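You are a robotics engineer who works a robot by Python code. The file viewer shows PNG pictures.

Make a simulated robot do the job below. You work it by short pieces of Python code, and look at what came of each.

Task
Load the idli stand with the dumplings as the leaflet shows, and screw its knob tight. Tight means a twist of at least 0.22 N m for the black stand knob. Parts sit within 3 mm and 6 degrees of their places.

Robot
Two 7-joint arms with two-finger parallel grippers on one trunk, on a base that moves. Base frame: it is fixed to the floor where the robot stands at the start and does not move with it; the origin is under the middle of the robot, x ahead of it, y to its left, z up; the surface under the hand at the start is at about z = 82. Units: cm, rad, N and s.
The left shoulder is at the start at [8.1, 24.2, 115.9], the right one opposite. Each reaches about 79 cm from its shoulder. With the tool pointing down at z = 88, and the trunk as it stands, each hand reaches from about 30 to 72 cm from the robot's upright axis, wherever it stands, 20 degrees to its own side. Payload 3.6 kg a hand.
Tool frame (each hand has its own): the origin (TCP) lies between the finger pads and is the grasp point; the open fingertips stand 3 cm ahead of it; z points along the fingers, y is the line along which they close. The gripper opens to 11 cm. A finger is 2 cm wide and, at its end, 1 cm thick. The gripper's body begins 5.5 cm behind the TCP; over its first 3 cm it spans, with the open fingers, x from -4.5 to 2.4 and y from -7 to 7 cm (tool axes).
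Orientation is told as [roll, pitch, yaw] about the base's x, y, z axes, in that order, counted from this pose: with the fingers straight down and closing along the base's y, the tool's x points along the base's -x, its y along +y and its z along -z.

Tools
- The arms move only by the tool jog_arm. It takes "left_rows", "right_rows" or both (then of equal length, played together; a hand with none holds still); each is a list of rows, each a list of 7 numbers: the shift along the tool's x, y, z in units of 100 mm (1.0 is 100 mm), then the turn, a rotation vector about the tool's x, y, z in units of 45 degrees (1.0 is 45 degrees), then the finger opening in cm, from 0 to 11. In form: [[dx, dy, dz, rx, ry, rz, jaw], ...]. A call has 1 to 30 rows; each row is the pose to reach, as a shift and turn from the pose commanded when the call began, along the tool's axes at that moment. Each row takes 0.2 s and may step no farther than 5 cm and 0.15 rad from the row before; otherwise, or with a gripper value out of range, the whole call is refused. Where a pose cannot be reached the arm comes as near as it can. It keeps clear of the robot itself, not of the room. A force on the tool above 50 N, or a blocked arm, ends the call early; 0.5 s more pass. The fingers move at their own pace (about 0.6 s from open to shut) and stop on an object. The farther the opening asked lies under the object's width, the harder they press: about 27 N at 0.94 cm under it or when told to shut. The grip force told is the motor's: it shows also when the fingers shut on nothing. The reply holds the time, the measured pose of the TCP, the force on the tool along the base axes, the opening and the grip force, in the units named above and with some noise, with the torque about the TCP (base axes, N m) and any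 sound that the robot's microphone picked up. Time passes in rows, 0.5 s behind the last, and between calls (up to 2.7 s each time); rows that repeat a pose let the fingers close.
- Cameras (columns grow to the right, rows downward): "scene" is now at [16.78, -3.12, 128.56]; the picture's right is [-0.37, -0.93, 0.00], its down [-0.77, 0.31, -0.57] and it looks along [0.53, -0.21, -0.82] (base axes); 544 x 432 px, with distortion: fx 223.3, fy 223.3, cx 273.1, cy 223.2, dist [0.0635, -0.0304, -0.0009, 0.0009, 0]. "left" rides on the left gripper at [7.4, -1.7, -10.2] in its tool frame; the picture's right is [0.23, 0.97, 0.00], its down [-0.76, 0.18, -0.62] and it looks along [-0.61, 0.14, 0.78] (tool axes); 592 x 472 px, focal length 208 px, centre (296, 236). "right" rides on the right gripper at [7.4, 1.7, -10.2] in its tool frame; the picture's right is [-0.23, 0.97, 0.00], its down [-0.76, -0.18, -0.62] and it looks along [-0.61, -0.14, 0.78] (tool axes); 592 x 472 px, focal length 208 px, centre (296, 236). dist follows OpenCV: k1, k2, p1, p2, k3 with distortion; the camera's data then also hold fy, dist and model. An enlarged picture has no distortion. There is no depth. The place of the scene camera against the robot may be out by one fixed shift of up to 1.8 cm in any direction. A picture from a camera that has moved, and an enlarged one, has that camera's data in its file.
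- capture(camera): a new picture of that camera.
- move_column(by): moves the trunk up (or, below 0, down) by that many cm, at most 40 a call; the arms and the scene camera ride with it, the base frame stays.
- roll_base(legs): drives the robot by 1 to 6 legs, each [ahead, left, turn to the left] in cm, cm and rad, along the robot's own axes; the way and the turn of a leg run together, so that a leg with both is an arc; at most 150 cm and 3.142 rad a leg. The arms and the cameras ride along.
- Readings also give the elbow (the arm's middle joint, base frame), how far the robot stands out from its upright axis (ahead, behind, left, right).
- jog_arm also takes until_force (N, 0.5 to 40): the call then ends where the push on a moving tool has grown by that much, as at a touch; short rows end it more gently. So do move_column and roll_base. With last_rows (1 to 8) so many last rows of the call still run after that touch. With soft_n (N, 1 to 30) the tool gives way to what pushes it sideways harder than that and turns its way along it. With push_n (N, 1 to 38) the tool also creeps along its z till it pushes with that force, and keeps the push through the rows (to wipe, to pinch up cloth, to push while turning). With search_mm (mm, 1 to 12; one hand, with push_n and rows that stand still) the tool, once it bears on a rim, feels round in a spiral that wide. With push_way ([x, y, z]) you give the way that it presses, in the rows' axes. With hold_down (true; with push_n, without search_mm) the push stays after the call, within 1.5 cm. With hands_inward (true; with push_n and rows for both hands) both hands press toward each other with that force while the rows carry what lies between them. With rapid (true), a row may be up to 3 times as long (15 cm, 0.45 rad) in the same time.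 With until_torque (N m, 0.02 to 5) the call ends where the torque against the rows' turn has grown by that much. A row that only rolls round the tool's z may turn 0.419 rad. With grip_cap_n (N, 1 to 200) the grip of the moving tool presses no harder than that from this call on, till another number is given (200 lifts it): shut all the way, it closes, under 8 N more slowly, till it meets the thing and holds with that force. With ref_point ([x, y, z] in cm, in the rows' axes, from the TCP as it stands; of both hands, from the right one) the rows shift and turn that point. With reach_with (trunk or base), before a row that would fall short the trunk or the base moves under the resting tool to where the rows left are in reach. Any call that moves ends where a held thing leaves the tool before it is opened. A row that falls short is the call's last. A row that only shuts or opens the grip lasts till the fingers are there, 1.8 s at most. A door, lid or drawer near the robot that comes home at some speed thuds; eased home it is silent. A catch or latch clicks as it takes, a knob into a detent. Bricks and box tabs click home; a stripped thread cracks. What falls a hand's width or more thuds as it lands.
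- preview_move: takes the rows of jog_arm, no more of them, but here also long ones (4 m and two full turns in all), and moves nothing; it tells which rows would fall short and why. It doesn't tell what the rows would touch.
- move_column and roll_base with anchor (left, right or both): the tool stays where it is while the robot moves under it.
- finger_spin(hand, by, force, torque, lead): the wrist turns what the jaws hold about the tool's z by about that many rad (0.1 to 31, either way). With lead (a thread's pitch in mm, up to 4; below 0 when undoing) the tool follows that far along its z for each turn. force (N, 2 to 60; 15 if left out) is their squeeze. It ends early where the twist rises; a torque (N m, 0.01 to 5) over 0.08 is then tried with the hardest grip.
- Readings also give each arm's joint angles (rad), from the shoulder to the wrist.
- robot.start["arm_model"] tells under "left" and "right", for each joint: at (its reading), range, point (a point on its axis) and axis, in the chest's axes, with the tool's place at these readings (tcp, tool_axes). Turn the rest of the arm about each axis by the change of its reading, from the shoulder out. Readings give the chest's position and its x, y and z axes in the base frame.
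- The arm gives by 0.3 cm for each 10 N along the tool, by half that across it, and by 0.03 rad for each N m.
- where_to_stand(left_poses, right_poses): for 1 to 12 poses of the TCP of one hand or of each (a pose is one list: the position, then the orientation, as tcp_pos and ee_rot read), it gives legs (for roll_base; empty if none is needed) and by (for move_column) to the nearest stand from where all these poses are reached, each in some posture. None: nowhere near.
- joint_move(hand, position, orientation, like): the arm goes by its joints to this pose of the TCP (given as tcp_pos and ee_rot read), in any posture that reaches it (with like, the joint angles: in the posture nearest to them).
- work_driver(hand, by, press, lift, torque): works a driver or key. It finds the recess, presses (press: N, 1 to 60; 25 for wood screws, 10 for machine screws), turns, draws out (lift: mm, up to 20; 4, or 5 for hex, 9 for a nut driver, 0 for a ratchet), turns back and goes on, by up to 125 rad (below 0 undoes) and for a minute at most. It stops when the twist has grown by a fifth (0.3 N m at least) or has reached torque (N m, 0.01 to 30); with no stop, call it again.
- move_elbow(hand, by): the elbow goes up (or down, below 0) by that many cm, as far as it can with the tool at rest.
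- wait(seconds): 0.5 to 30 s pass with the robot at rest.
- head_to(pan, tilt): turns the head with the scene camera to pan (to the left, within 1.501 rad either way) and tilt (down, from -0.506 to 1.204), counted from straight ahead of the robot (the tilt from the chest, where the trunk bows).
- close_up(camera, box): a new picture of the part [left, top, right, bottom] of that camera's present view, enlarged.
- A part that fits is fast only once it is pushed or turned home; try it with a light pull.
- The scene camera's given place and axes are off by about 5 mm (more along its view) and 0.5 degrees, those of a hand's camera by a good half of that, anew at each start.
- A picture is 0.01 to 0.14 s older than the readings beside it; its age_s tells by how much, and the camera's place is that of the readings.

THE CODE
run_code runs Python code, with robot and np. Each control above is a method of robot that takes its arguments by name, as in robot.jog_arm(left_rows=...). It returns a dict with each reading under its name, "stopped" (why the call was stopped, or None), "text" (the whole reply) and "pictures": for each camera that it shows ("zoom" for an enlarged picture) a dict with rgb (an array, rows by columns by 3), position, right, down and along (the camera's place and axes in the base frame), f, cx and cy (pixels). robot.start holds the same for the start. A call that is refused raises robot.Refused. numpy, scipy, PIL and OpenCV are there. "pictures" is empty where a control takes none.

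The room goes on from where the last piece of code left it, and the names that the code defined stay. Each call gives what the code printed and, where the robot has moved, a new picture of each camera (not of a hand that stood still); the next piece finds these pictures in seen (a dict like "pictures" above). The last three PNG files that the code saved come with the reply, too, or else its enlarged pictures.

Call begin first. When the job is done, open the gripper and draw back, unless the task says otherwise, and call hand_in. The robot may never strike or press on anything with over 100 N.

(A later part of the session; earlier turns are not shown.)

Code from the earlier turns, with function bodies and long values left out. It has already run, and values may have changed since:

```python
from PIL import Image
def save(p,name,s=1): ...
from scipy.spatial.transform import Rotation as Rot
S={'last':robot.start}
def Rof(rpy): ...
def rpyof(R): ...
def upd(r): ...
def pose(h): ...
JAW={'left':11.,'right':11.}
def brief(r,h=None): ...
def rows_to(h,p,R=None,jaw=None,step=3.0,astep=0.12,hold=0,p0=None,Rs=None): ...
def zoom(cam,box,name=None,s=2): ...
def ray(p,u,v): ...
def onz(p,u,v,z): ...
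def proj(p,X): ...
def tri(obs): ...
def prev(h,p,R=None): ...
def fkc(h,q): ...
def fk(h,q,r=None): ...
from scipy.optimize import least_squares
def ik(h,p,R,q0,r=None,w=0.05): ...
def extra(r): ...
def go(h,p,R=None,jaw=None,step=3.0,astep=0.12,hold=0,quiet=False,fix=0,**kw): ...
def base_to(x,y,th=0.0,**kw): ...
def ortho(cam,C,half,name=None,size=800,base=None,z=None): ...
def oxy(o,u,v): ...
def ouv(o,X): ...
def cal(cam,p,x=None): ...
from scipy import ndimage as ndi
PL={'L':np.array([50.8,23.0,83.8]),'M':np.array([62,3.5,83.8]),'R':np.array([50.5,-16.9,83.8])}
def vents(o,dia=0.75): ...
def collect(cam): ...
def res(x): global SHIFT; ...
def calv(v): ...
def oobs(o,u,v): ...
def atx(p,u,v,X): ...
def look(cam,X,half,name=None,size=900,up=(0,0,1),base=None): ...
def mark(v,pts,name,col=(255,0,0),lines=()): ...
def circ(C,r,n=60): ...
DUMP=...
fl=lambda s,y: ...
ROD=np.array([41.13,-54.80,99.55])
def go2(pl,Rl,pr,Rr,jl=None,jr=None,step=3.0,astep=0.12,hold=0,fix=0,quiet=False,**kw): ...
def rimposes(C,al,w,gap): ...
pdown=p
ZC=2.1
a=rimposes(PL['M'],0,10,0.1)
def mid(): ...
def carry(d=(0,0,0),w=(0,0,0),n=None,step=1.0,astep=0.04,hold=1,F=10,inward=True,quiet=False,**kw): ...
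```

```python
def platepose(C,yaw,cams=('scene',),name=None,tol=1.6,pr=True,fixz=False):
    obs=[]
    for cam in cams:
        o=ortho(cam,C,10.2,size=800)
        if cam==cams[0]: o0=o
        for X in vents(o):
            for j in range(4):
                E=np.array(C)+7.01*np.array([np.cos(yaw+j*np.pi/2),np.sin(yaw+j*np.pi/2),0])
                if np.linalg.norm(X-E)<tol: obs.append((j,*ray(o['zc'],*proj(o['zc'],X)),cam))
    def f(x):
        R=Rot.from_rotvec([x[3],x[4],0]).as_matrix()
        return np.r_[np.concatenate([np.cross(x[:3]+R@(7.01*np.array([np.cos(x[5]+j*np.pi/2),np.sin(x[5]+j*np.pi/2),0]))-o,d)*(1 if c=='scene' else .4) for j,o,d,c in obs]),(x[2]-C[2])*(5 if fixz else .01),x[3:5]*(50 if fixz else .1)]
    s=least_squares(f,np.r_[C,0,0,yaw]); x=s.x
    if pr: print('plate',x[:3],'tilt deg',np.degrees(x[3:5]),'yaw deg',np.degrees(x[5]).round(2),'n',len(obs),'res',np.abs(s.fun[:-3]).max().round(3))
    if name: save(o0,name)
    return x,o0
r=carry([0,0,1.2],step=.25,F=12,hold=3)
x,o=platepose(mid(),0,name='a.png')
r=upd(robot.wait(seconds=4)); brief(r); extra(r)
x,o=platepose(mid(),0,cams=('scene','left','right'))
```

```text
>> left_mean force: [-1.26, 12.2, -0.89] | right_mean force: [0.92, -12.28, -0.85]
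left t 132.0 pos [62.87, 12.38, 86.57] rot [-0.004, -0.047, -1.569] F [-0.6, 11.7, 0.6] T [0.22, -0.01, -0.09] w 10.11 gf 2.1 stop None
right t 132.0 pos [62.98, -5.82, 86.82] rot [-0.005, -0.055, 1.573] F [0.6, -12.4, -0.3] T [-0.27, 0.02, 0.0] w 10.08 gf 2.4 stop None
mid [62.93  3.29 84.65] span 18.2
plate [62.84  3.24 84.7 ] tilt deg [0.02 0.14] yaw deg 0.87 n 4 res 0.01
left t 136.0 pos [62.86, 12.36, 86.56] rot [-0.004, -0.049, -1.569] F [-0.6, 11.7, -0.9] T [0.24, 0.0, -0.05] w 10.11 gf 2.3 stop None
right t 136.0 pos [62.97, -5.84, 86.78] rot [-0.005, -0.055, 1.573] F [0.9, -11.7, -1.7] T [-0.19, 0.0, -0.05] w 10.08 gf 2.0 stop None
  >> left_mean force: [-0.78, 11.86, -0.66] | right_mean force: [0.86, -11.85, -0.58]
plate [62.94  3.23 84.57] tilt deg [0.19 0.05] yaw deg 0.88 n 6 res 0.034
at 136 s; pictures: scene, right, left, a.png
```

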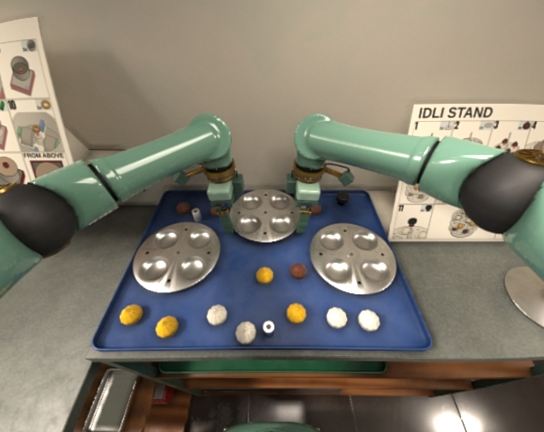

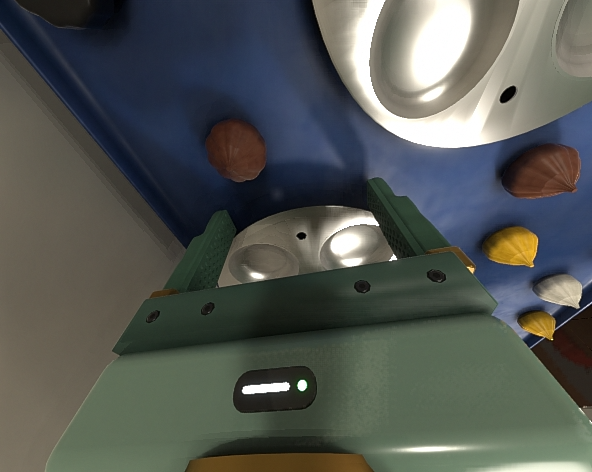

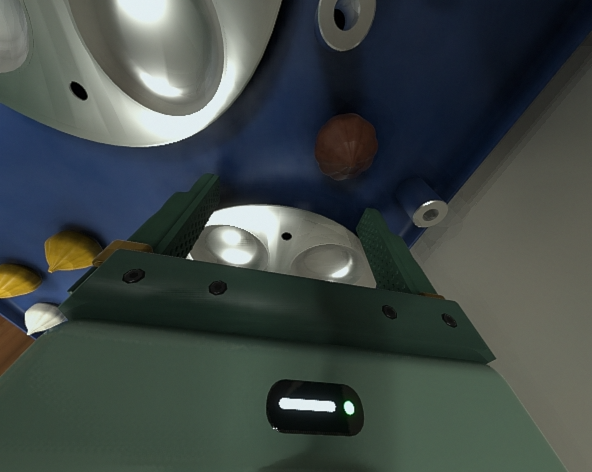

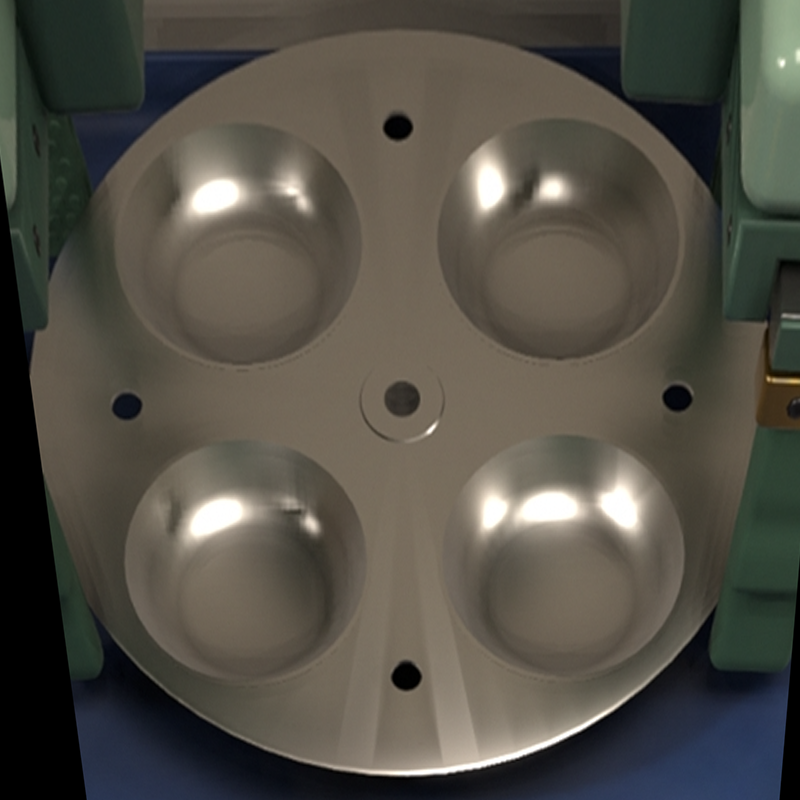

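```python
r=carry([0,0,5],step=.8,F=12,hold=1)
r=carry([-14,0,13.5],step=.8,F=12,hold=3)
x,o=platepose(mid(),0,name='a.png')
```

```text
left t 137.8 pos [62.81, 12.42, 91.64] rot [-0.002, -0.049, -1.569] F [-0.7, 10.9, -0.7] T [0.21, 0.03, -0.08] w 10.11 gf 2.2 stop None
right t 137.8 pos [62.83, -5.76, 91.67] rot [-0.007, -0.057, 1.573] F [0.3, -10.6, -0.8] T [-0.22, -0.04, -0.03] w 10.07 gf 2.6 stop None
mid [62.83  3.34 89.61] span 18.18
  >> left_mean force: [1.05, 11.54, -0.82] | right_mean force: [-1.52, -11.7, -0.77]
left t 143.6 pos [48.76, 12.36, 104.99] rot [-0.004, -0.057, -1.567] F [0.8, 10.8, -1.1] T [0.18, 0.09, 0.21] w 10.13 gf 2.9 stop None
right t 143.6 pos [48.87, -5.77, 105.21] rot [0.0, -0.062, 1.576] F [-0.8, -11.6, -0.4] T [-0.28, -0.06, 0.05] w 10.13 gf 3.0 stop None
mid [ 48.81   3.3  103.06] span 18.13
plate [ 49.04   3.25 103.08] tilt deg [ 0.16 -0.1 ] yaw deg 1.13 n 2 res 0.0
at 144 s; pictures: scene, right, left, a.png
```

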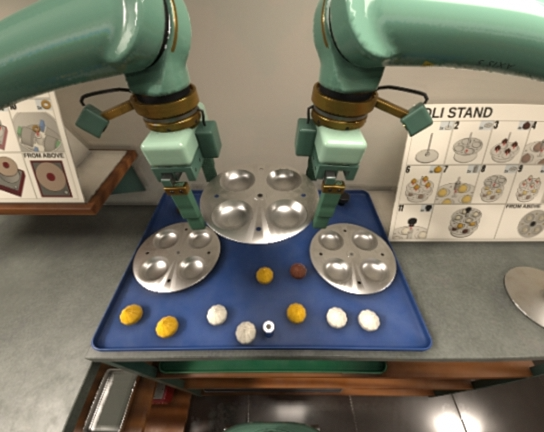

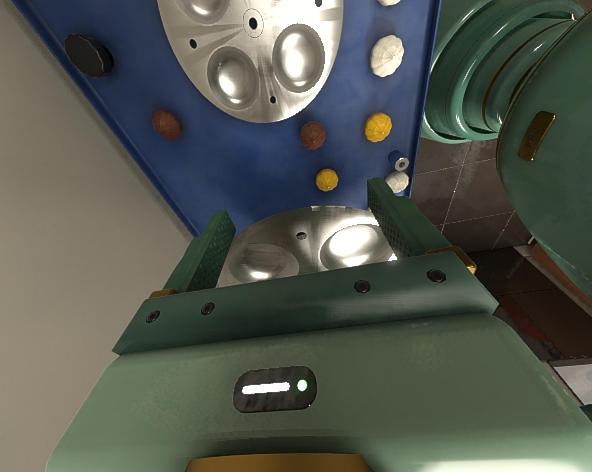

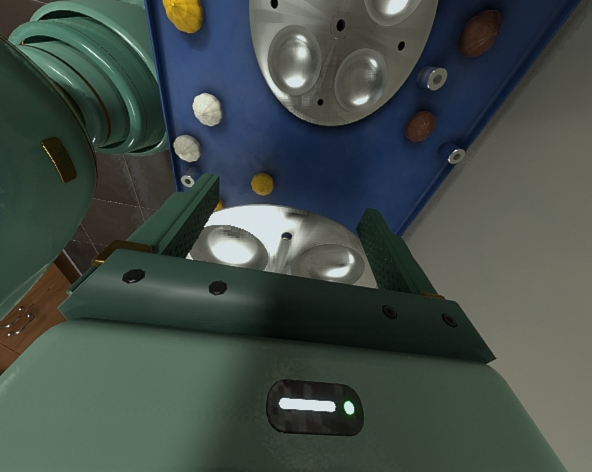

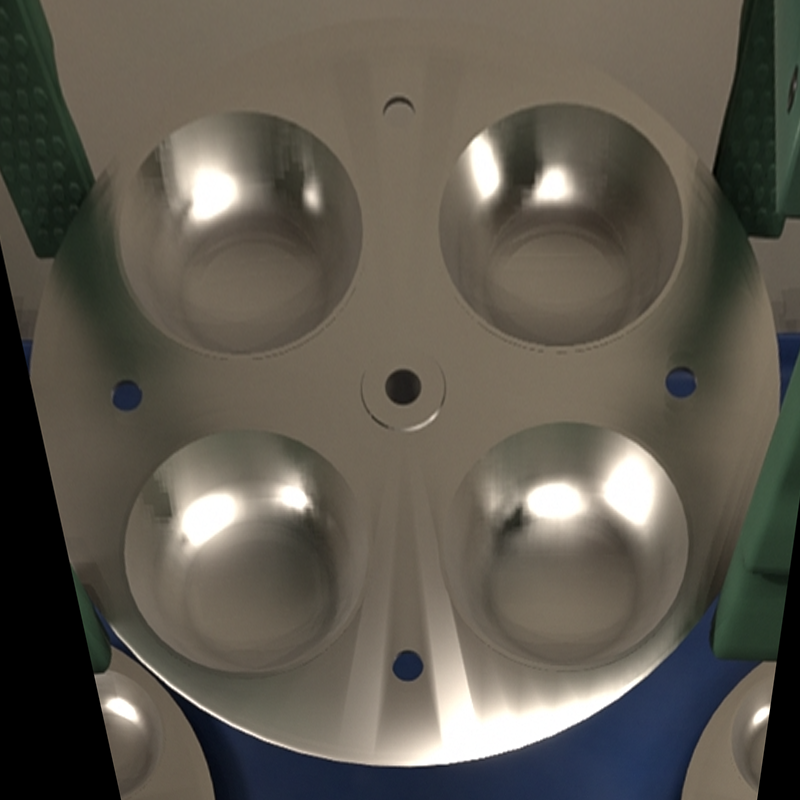

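```python
def ringfind(o,E,rad,tol):
    g=ndi.gaussian_filter(np.sqrt(o['rgb'].astype(float)),(1.2,1.2,0))
    gy,gx=np.gradient(g,axis=(0,1))
    c=ouv(o,E); r=rad/o['s']; t=tol/o['s']; th=np.linspace(0,2*np.pi,48,endpoint=False)
    def score(U,V):
        uu=U[...,None]+r*np.cos(th); vv=V[...,None]+r*np.sin(th); s=0
        for k in range(3):
            s=s+(ndi.map_coordinates(gx[...,k],[vv,uu],order=1)*np.cos(th)+ndi.map_coordinates(gy[...,k],[vv,uu],order=1)*np.sin(th))**2
        return np.sqrt(np.sqrt(s)).mean(-1)**2
    U,Vv=np.meshgrid(c[0]+np.arange(-t,t,1.),c[1]+np.arange(-t,t,1.)); s=score(U,Vv); i=np.unravel_index(s.argmax(),s.shape)
    U,Vv=np.meshgrid(U[i]+np.arange(-1.5,1.6,.25),Vv[i]+np.arange(-1.5,1.6,.25)); s=score(U,Vv); i=np.unravel_index(s.argmax(),s.shape)
    return oxy(o,U[i],Vv[i]),s.max()
def platepose(C,yaw,cams=('scene',),name=None,tol=0.8,pr=True,fixz=False,thr=0.25,skip=()):
    obs=[];pts=[]
    for cam in cams:
        o=ortho(cam,C,10.2,size=800)
        if cam==cams[0]: o0=o
        for j in range(4):
            E=np.array(C)+7.01*np.array([np.cos(yaw+j*np.pi/2),np.sin(yaw+j*np.pi/2),0])
            if (cam,j) in skip: continue
            if cam!='scene' and np.linalg.norm((E-pose(cam)[0])[:2])>NEAR: continue
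            X,sc=ringfind(o,E,0.375,tol)
            if pr: print('  ',cam,j,X-E,round(sc,2),end=';')
            if sc>thr:
                obs.append((j,*ray(o['zc'],*proj(o['zc'],X)),cam))
                if cam==cams[0]: pts.append(X)
    def f(x):
        R=Rot.from_rotvec([x[3],x[4],0]).as_matrix()
        return np.r_[np.concatenate([np.cross(x[:3]+R@(7.01*np.array([np.cos(x[5]+j*np.pi/2),np.sin(x[5]+j*np.pi/2),0]))-o,d)*(1 if c=='scene' else .5) for j,o,d,c in obs]),(x[2]-C[2])*(5 if fixz else .01),x[3:5]*(50 if fixz else .1)]
    s=least_squares(f,np.r_[C,0,0,yaw]); x=s.x
    print('\nplate',x[:3],'tilt deg',np.degrees(x[3:5]),'yaw deg',np.degrees(x[5]).round(2),'n',len(obs),'res',np.abs(s.fun[:-3]).max().round(3))
    if name: mark(o0,pts+[x[:3]],name)
    return x,o0
NEAR=7
base_to(-5.1,1.5); base_to(-5.1,-56.6); r=upd(robot.wait(seconds=.6)); brief(r); print(mid())
x,o=platepose(mid(),0,name='a.png'); x,o=platepose(mid(),0,cams=('scene','left','right'),pr=False)
```

```text
base [-5.59, 1.22, -0.004] None
base [-5.62, -56.24, -0.009] None
left t 149.3 pos [41.45, -46.12, 105.02] rot [-0.002, -0.057, -1.581] F [1.1, 12.1, -0.1] T [0.23, 0.04, 0.2] w 10.13 gf 3.1 stop None
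right t 149.3 pos [41.33, -64.25, 105.27] rot [0.003, -0.064, 1.562] F [-1.2, -12.5, -1.1] T [-0.25, -0.04, -0.02] w 10.13 gf 3.4 stop None
[ 41.38 -55.18 103.11]
   scene 0 [ 0.26 -0.17  0.  ] 0.87;   scene 1 [ 0.07 -0.14  0.  ] 1.39;   scene 2 [ 0.2  -0.14  0.  ] 0.4;   scene 3 [ 0.22 -0.19  0.  ] 2.31;
plate [ 41.45 -55.33 103.21] tilt deg [-0.65  0.03] yaw deg -0.11 n 4 res 0.033

plate [ 41.42 -55.34 103.23] tilt deg [-0.57  0.1 ] yaw deg 0.06 n 6 res 0.055
at 149 s; pictures: scene, right, left, a.png
```

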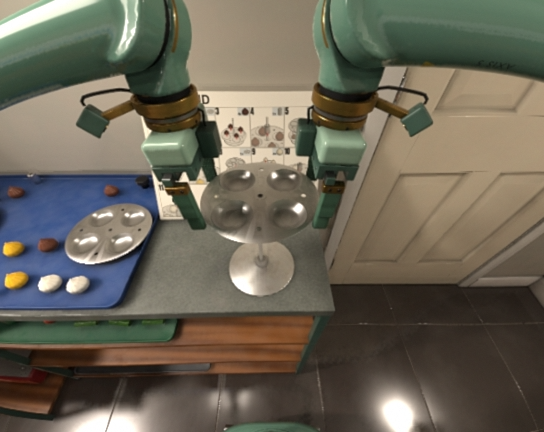

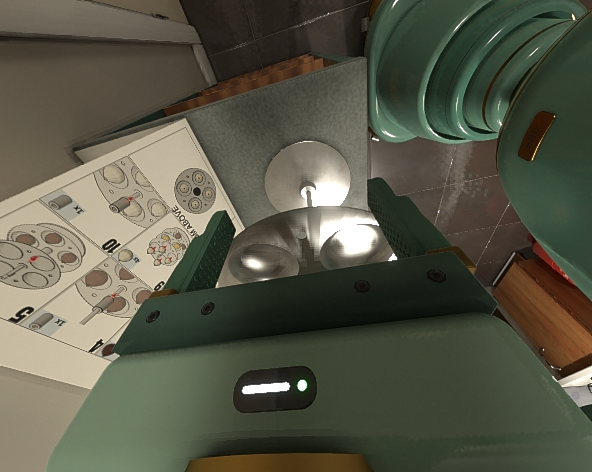

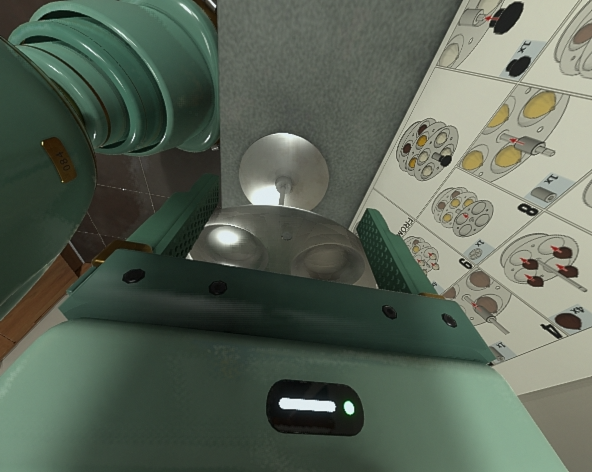

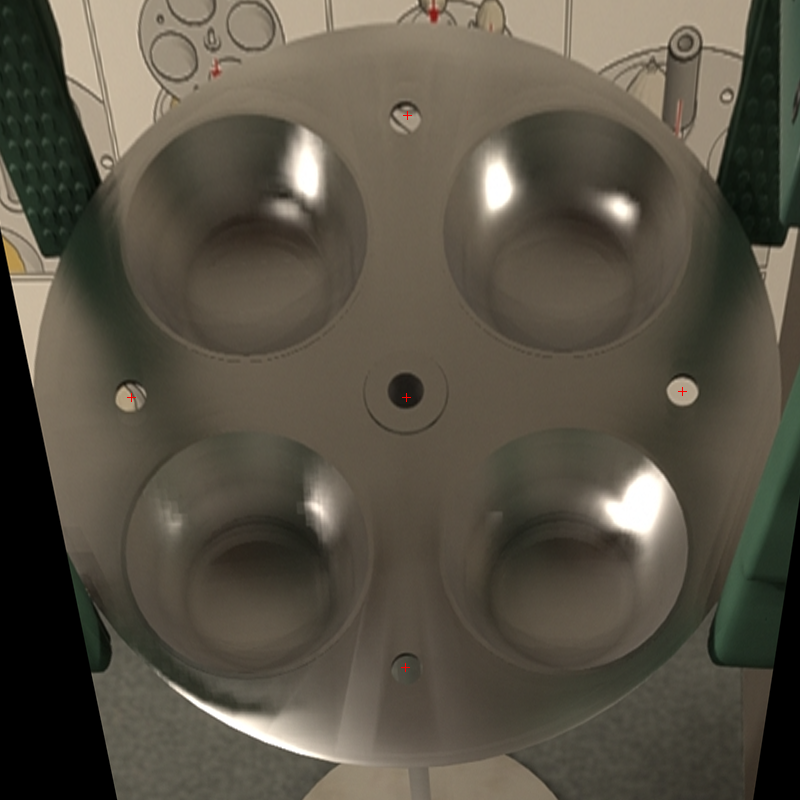

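```python
OFF=x[:3]-mid()
r=carry(np.array([ROD[0],ROD[1],101.5])-x[:3],step=.3,F=10,hold=3,quiet=True); brief(r); print(mid())
x,o=platepose(mid()+OFF,0,cams=('scene','left','right'),pr=False)
def rodcheck(z=86.5,name='a.png',half=3.5):
    ims=[]
    for cam in ('scene','left','right'):
        v=look(cam,[ROD[0],ROD[1],z],half,size=500)
        t=v['right']*0.39
        ims.append(mark(v,[[ROD[0],ROD[1],84.3]],None,lines=[[ROD*[1,1,0]+s*t+[0,0,zz] for zz in (84.3,99.5)] for s in (-1,1)]))
    Image.fromarray(np.hstack(ims)).save(name)
rodcheck(85)
```

```text
>> left_mean force: [0.75, 10.0, -0.99] | right_mean force: [-0.88, -10.02, -0.33]
left t 151.6 pos [41.23, -45.57, 103.31] rot [0.0, -0.058, -1.581] F [1.3, 10.5, -0.5] T [0.21, -0.01, 0.14] w 10.13 gf 3.5 stop None
right t 151.6 pos [41.07, -63.72, 103.64] rot [0.001, -0.065, 1.561] F [-1.5, -10.0, 0.4] T [-0.23, 0.03, 0.04] w 10.14 gf 4.1 stop None
[ 41.15 -54.64 101.44]

plate [ 41.17 -54.76 101.47] tilt deg [-0.54  0.07] yaw deg 0.22 n 6 res 0.022
at 152 s; pictures: scene, right, left, a.png
```

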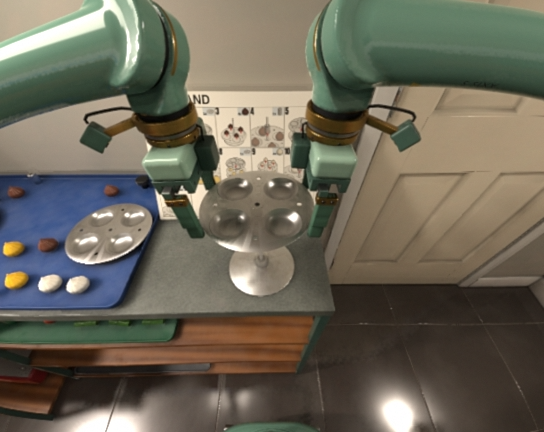

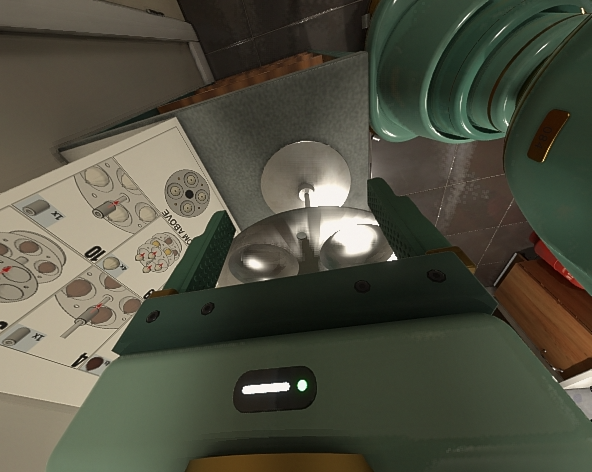

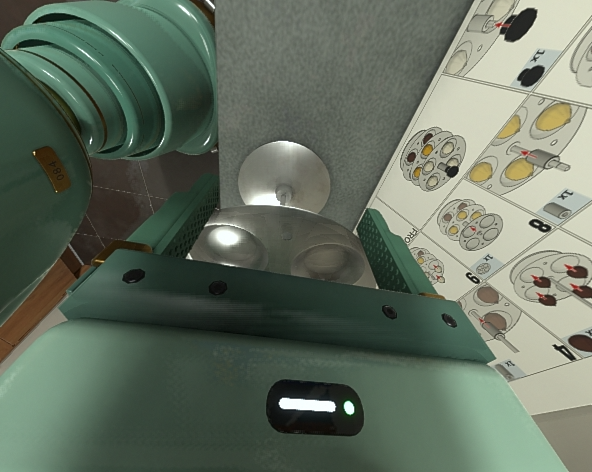

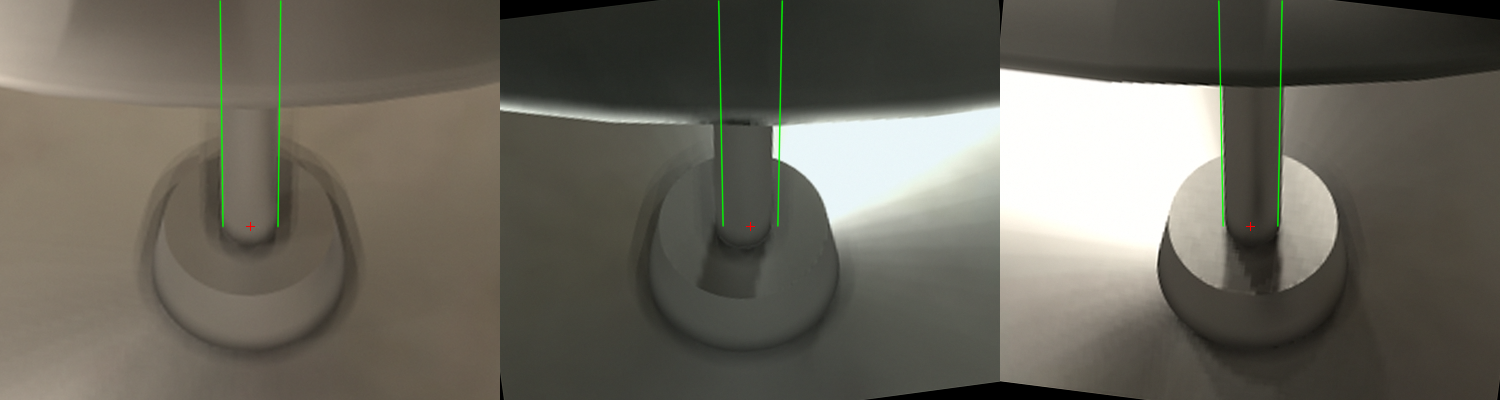

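```python
try:
    r=carry([0,-0.02,-3.0],step=.15,F=10,hold=2,until_force=3)
except robot.Refused as e: print(e)
look('scene',[ROD[0],ROD[1],99],5,'a.png')
```

```text
>> stopped in row 10 (left hand): the force on the tool changed by as much as was asked; the commanded pose now lies on the row's line, as far along as the tool got
left t 154.0 pos [41.13, -45.57, 102.09] rot [-0.001, -0.053, -1.581] F [-0.5, 2.4, -1.0] T [0.08, -0.01, 0.03] w 10.02 gf 0.3 stop stopped in row 10 (left hand): the force on the tool changed by as much as was asked; the commanded pose now lies on the row's line, as far along as the tool got
right t 154.0 pos [41.04, -63.83, 102.45] rot [0.001, -0.062, 1.565] F [0.8, -2.2, 0.8] T [-0.09, 0.0, -0.03] w 10.0 gf 0.5 stop stopped in row 10 (left hand): the force on the tool changed by as much as was asked; the commanded pose now lies on the row's line, as far along as the tool got
mid [ 41.08 -54.69 100.23] span 18.26
at 154 s; pictures: scene, right, left, a.png
```

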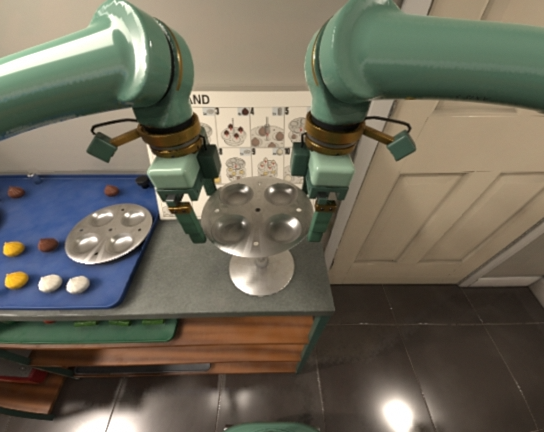

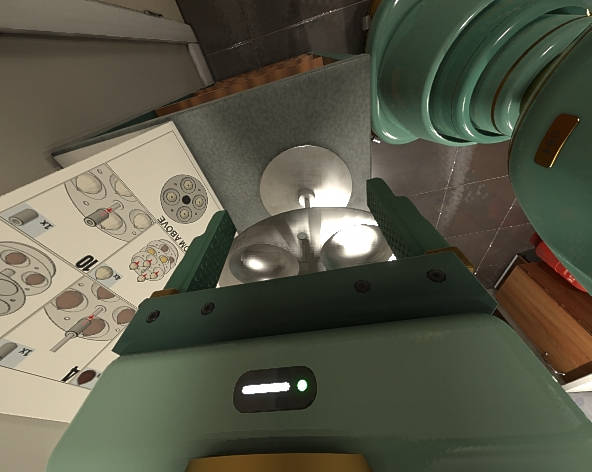

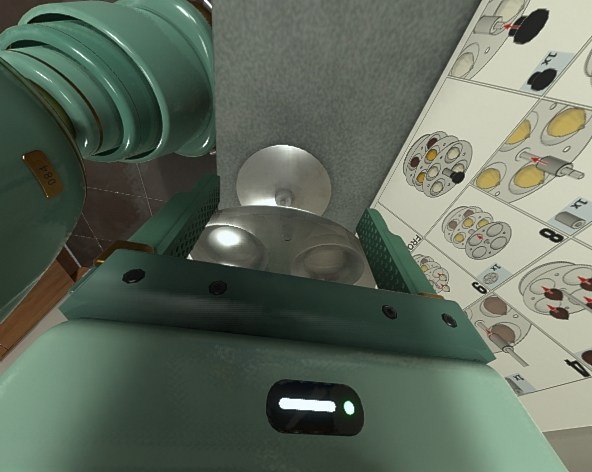

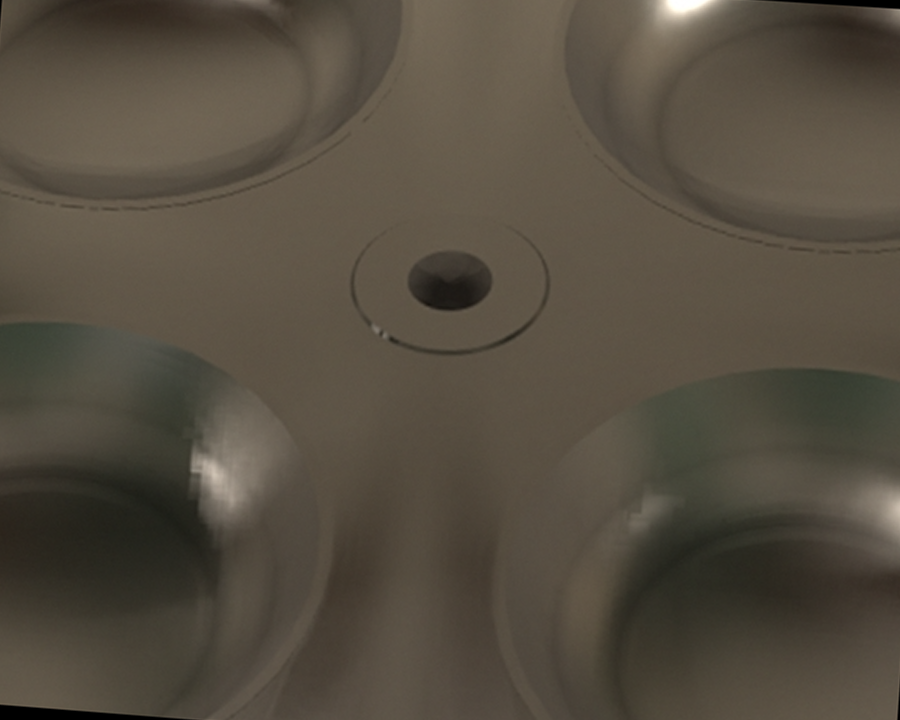

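```python
r=carry(F=10,hold=6)
x,o=platepose(mid()+OFF,0,cams=('scene','left','right'),name='a.png')
```

```text
>> left_mean force: [0.16, 8.66, -0.55] | right_mean force: [-0.05, -8.76, -0.62]
left t 155.6 pos [41.3, -45.61, 102.02] rot [0.0, -0.047, -1.58] F [-0.2, 10.0, -1.2] T [0.16, -0.03, -0.02] w 10.03 gf 1.4 stop None
right t 155.6 pos [41.17, -63.68, 102.43] rot [0.001, -0.056, 1.564] F [0.1, -10.1, -0.7] T [-0.22, 0.0, -0.02] w 10.05 gf 1.8 stop None
mid [ 41.23 -54.64 100.18] span 18.08
   scene 0 [-0.32 -0.    0.  ] 1.02;   scene 1 [-0.32 -0.04  0.  ] 1.68;   scene 2 [-0.21  0.02  0.  ] 1.53;   scene 3 [-0.19  0.03  0.  ] 2.23;   left 1 [-0.1  -0.04  0.  ] 0.31;   right 3 [-0.18 -0.2   0.  ] 0.71;
plate [ 41.13 -54.79 100.19] tilt deg [-0.16  0.22] yaw deg 0.03 n 6 res 0.058
at 156 s; pictures: scene, a.png
```

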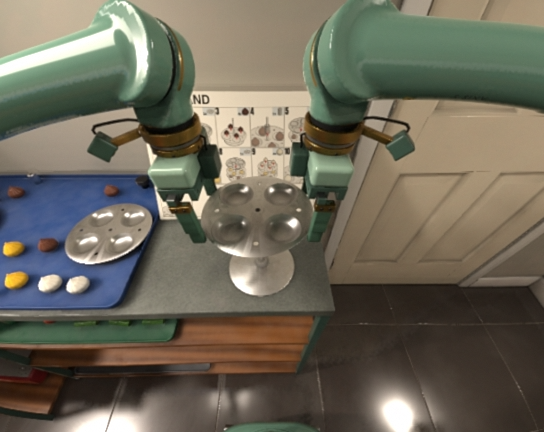

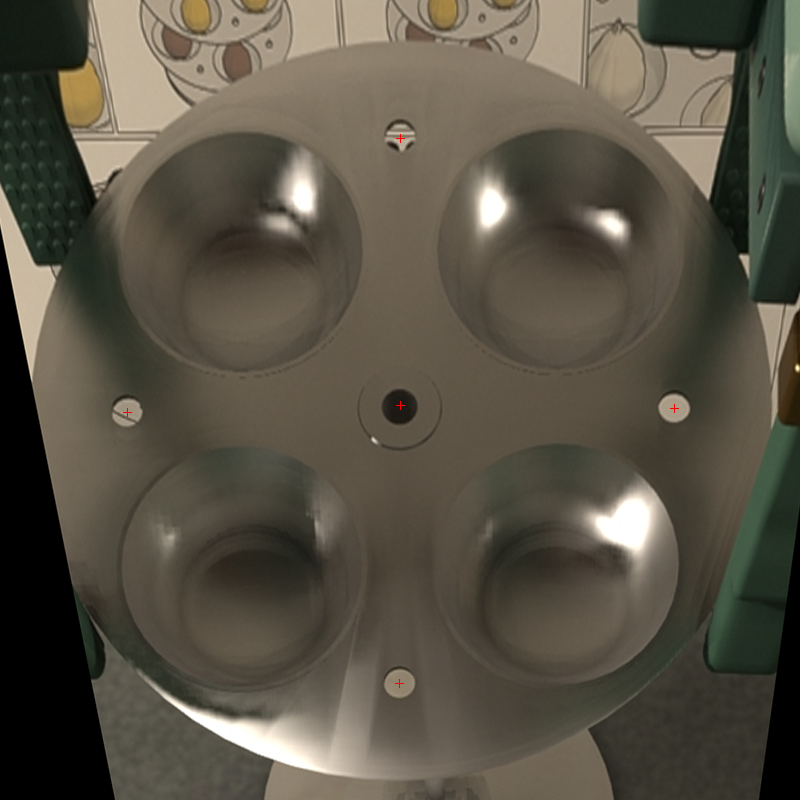

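```python
def netF(r):
    if 'left_mean force' in r: return np.array(r['left_mean force'])+np.array(r['right_mean force'])
    return np.array(r['left_wrist_force'])+np.array(r['right_wrist_force'])
def extra(r):
    keys=('time_s','left_tcp','left_ee','left_wrist','left_torque','left_grip','left_joint a','left_elbow','right_tcp','right_ee','right_wrist','right_torque','right_grip','right_joint a','right_elbow','trunk travel','robot x','stands out','chest ','head pan','left joints allow','right joints allow','left_mean','right_mean')
    ls=[l for l in r['text'].split('\n') if not l.startswith(keys)]
    if ls: print('  >>',' | '.join(ls))
for i in range(5):
    r=carry([0,0,-0.35],step=.12,F=10,hold=4,quiet=True); Fn=netF(r); print(mid(),Fn,r['left_wrist_force'])
    if Fn[2]>2 or np.abs(Fn[:2]).max()>3: break
look('scene',[ROD[0],ROD[1],99],5,'a.png')
```

```text
[ 41.2  -54.78  99.73] [ 0.26  0.03 -1.59] [-0.6, 10.3, -0.5]
[ 41.2  -54.73  99.48] [ 0.19  0.79 -1.37] [-0.5, 10.5, -1.1]
[ 41.18 -54.64  99.08] [ 0.26  0.12 -0.85] [0.1, 10.0, -0.5]
[ 41.16 -54.66  98.74] [ 0.08  0.18 -1.66] [-0.3, 10.0, -0.5]
[ 41.22 -54.63  98.39] [ 0.07  0.2  -0.92] [-0.1, 11.0, -0.3]
at 164 s; pictures: scene, right, left, a.png
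```

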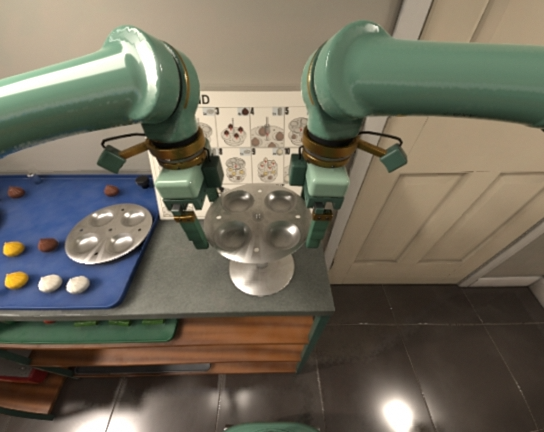

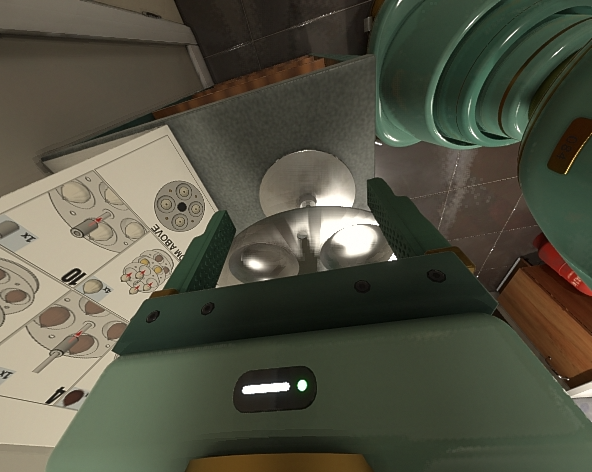

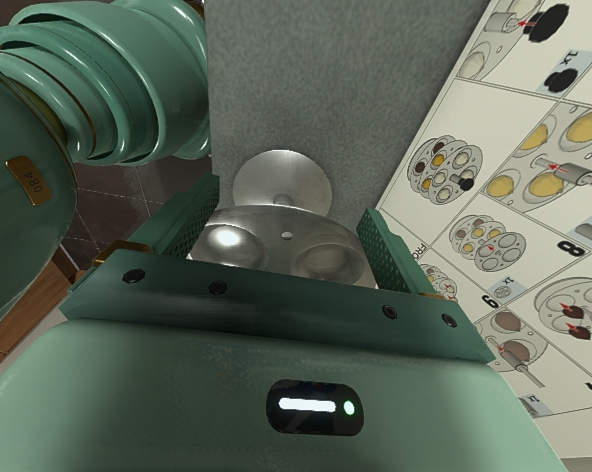

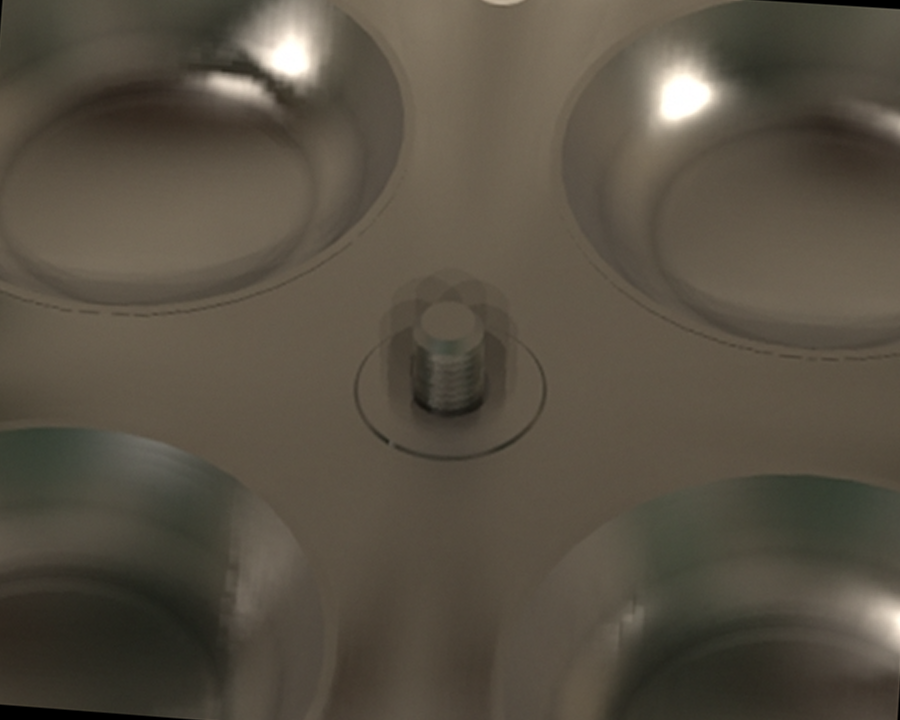

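```python
def slide(zend,F=9):
    while mid()[2]>zend+0.05:
        dz=min(1.6,mid()[2]-zend)
        Fn=netF(S['last']); c=np.clip(Fn[:2]*0.015,-.05,.05)
        r=carry([c[0],c[1],-dz],step=.3,F=F,hold=3,quiet=True); Fn=netF(r); print(mid(),Fn)
        if Fn[2]>2 or np.abs(Fn[:2]).max()>4: return False
    return True
def seat(n=10,F=9):
    for i in range(n):
        r=carry([0,0,-0.12],step=.12,F=F,hold=5,quiet=True); Fn=netF(r); print(mid(),Fn)
        if Fn[2]>0.6: return True
    return False
if slide(85.95): print(seat())
x,o=platepose(mid(),0,cams=('scene','left','right'),name='a.png',pr=False)
```

```text
[ 41.17 -54.67  96.78] [-0.1   0.11 -1.6 ]
[ 41.21 -54.63  95.23] [-0.08  0.27 -1.16]
[ 41.15 -54.62  93.53] [-0.31  0.1  -1.55]
[ 41.2  -54.61  91.99] [ 0.52 -0.22 -1.21]
[ 41.24 -54.68  90.28] [ 0.23  0.71 -1.67]
[ 41.12 -54.69  88.79] [ 0.3  -0.05 -1.15]
[ 41.26 -54.59  87.13] [ 0.1  -0.37 -1.05]
[ 41.28 -54.61  86.02] [-0.39 -0.01 -1.62]
[ 41.19 -54.61  85.95] [-0.45 -0.52 -1.29]
[ 41.11 -54.58  85.76] [ 0.02  0.09 -1.32]
[ 41.19 -54.64  85.75] [-0.15 -0.78  4.3 ]
True

plate [ 41.12 -54.77  85.83] tilt deg [-0.4   0.08] yaw deg -0.26 n 6 res 0.01
at 183 s; pictures: scene, right, left, a.png
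```

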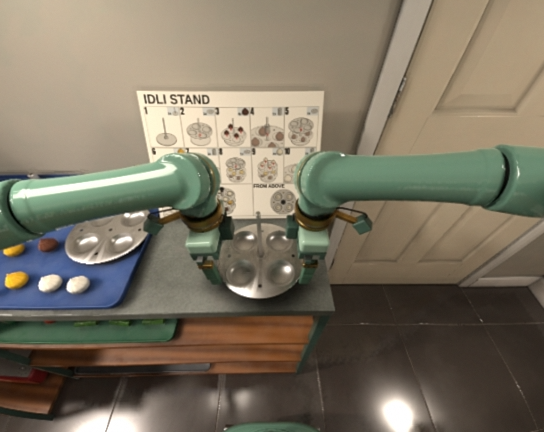

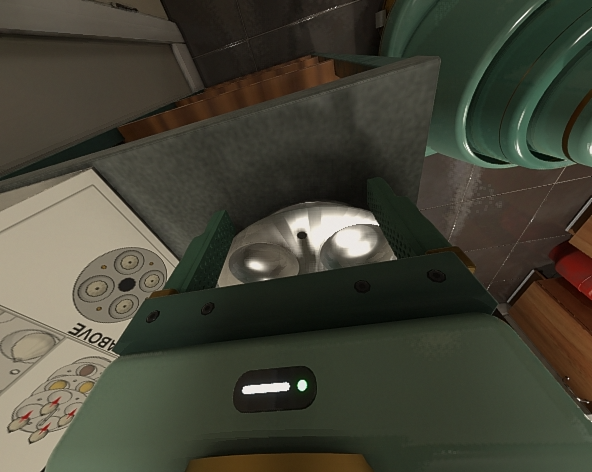

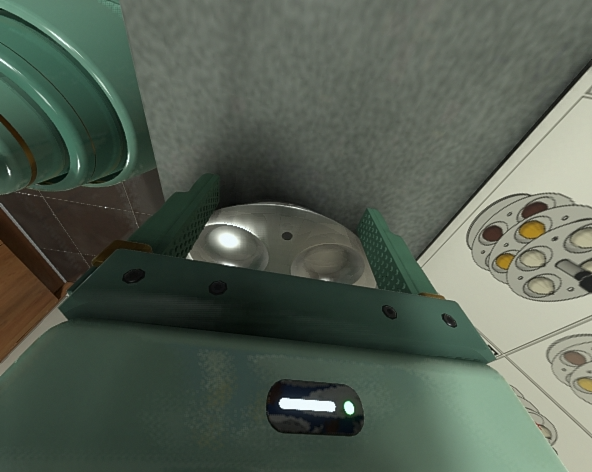

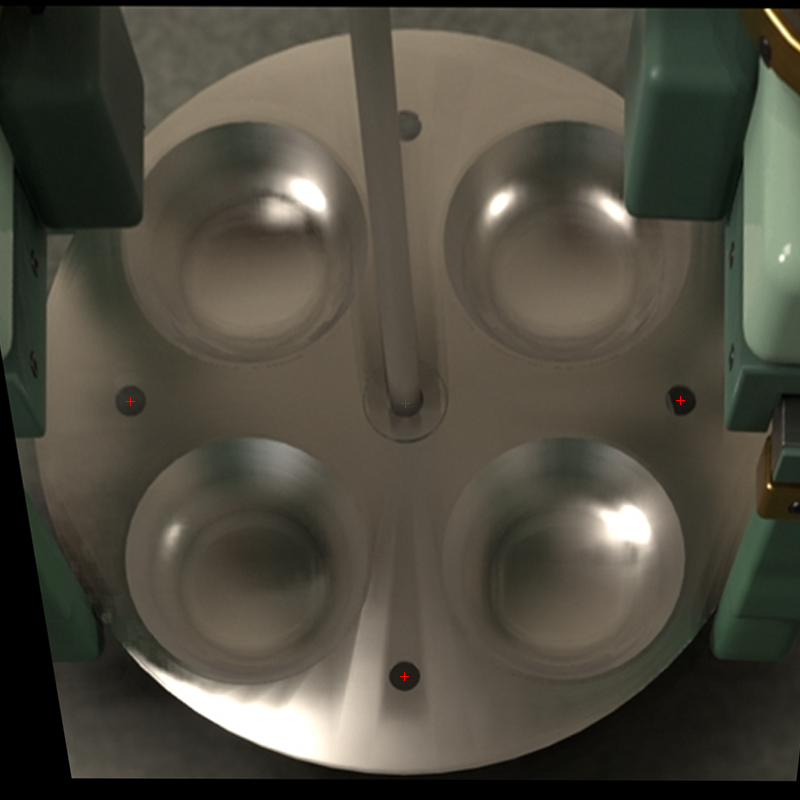

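```python
def release2(zup=108):
    (pl,Rl),(pr_,Rr)=pose('left'),pose('right'); u=pl-pr_; u[2]=0; u/=np.linalg.norm(u)
    rows={}
    for h,s in (('left',1),('right',-1)):
        p,R=pose(h); rows[h+'_rows']=[[float(x) for x in np.r_[R.T@(s*u*d)/10,0,0,0,JAW[h]]] for d in (.05,.1,.15,.2,.3,.45,.7,1.0,1.4,1.8)]
    r=upd(robot.jog_arm(**rows)); extra(r); brief(r)
    if zup:
        (pl,Rl),(pr_,Rr)=pose('left'),pose('right')
        go2(np.r_[(pl+u*3)[:2],zup],Rl,np.r_[(pr_-u*3)[:2],zup],Rr,step=2)
release2()
x,o=platepose([ROD[0],ROD[1],85.8],0,cams=('scene',),name='a.png'); P1=x
```

```text
>> stopped in row 8 (left hand): the held thing left the tool; the commanded pose is now the measured one
left t 185.3 pos [41.19, -45.42, 87.64] rot [0.0, -0.057, -1.58] F [-0.7, 0.2, -0.6] T [0.01, -0.01, -0.01] w 10.02 gf 0.2 stop stopped in row 8 (left hand): the held thing left the tool; the commanded pose is now the measured one
right t 185.3 pos [40.93, -63.89, 87.88] rot [0.003, -0.064, 1.564] F [0.4, 0.0, -0.1] T [-0.01, -0.02, 0.02] w 10.02 gf 0.1 stop stopped in row 8 (left hand): the held thing left the tool; the commanded pose is now the measured one
left t 188.0 pos [41.08, -42.55, 108.08] rot [0.0, -0.057, -1.58] F [-0.4, -0.5, -0.1] T [-0.01, -0.01, -0.03] w 10.02 gf 0.0 stop None
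right t 188.0 pos [40.93, -66.94, 108.01] rot [0.003, -0.064, 1.564] F [-0.5, -0.3, 0.0] T [0.0, -0.02, -0.05] w 10.02 gf 0.0 stop None
   scene 0 [-0.04 -0.06  0.  ] 0.64;   scene 1 [0.02 0.02 0.  ] 1.56;   scene 2 [-0.06  0.09  0.  ] 1.38;   scene 3 [-0.11  0.03  0.  ] 1.44;
plate [ 41.09 -54.78  85.8 ] tilt deg [-0.1  -0.17] yaw deg -0.6 n 4 res 0.007
at 188 s; pictures: scene, right, left, a.png
```

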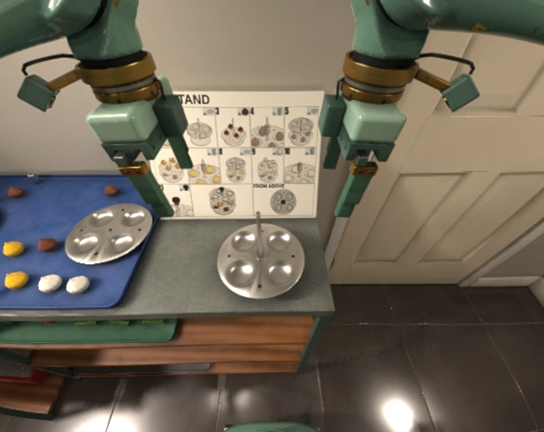

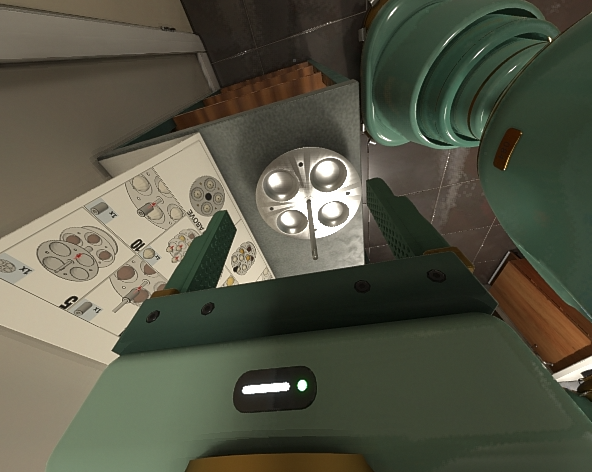

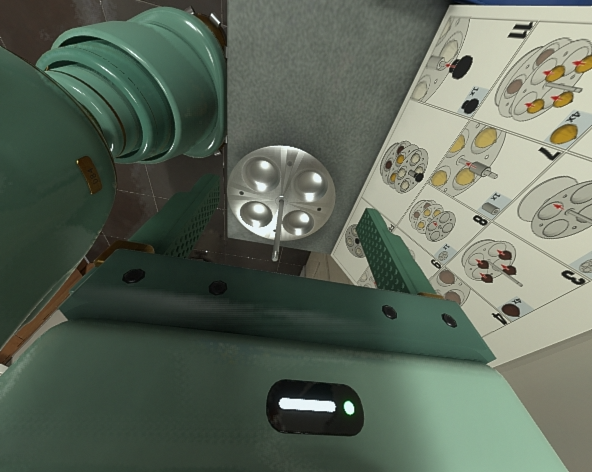

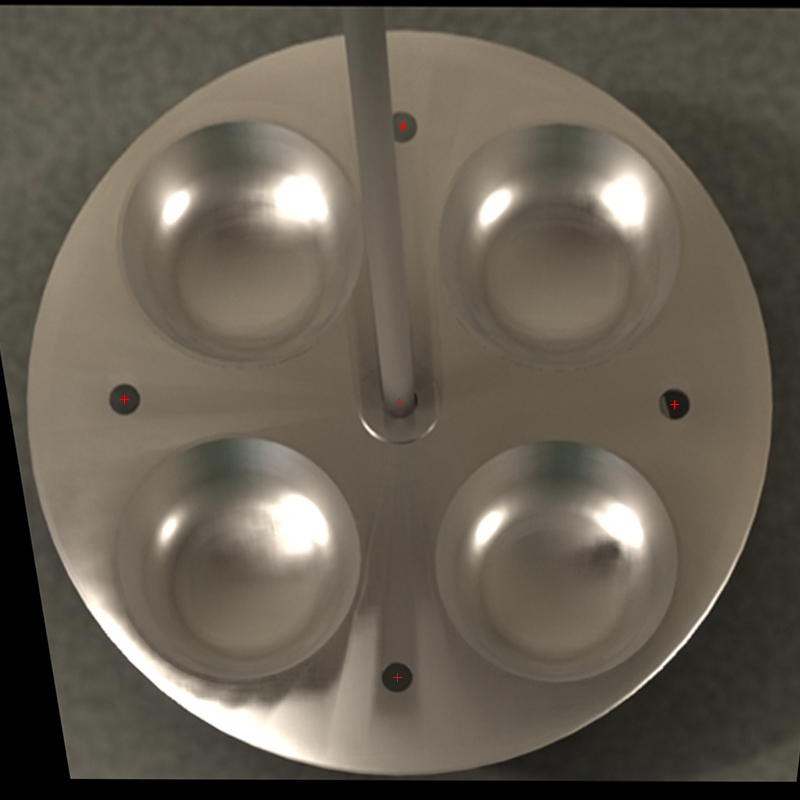

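```python
DT=np.radians(7); FLOOR=82.15; TIPH=85.77-FLOOR; GH=1.15
def tiltR(yaw,t): return Rof([0,0,yaw])@Rot.from_rotvec([0,-t,0]).as_matrix()
def dpose(base,yaw,t=DT,gh=None):
    R=tiltR(yaw,t); return np.array(base,float)+[0,0,GH if gh is None else gh]-R@np.array([0,0,3.]),R
base_to(1.5,2)
s=cal('scene',robot.capture(camera='scene')['pictures']['scene'])
pl_,Rl=dpose(DUMP['b2']+[FLOOR+5],np.radians(-45)); pr_,Rr=dpose(DUMP['b4']+[FLOOR+5],np.radians(45))
go2(pl_+[0,0,8],Rl,pr_+[0,0,8],Rr,jl=5.2,jr=5.2,quiet=True)
go2(pl_,Rl,pr_,Rr,fix=1)
def dcheck(items,name='a.png',half=3):
    ims=[];vs=[]
    for cam,b in items:
        b=np.array(b,float); v=look(cam,b+[0,0,1.8],half,size=500); vs.append(v)
        ims.append(mark(v,[b+[0,0,TIPH]],None,col=(0,255,255),lines=[circ(b+[0,0,1.3],1.85)]))
    Image.fromarray(np.hstack(ims)).save(name); return vs
vs=dcheck([('left',DUMP['b2']+[FLOOR]),('right',DUMP['b4']+[FLOOR])])
```

```text
base [1.25, 1.3, -0.0] None
left t 195.8 pos [64.56, 17.01, 91.38] rot [0.005, -0.12, -0.784] F [0.5, 0.7, 0.8] T [0.01, -0.02, 0.01] w 5.17 gf 0.1 stop None
right t 195.8 pos [46.08, -4.69, 91.35] rot [-0.006, -0.123, 0.781] F [-0.7, 0.0, -0.7] T [0.03, 0.0, 0.02] w 5.19 gf 0.1 stop None
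at 196 s; pictures: scene, right, left, a.png
```

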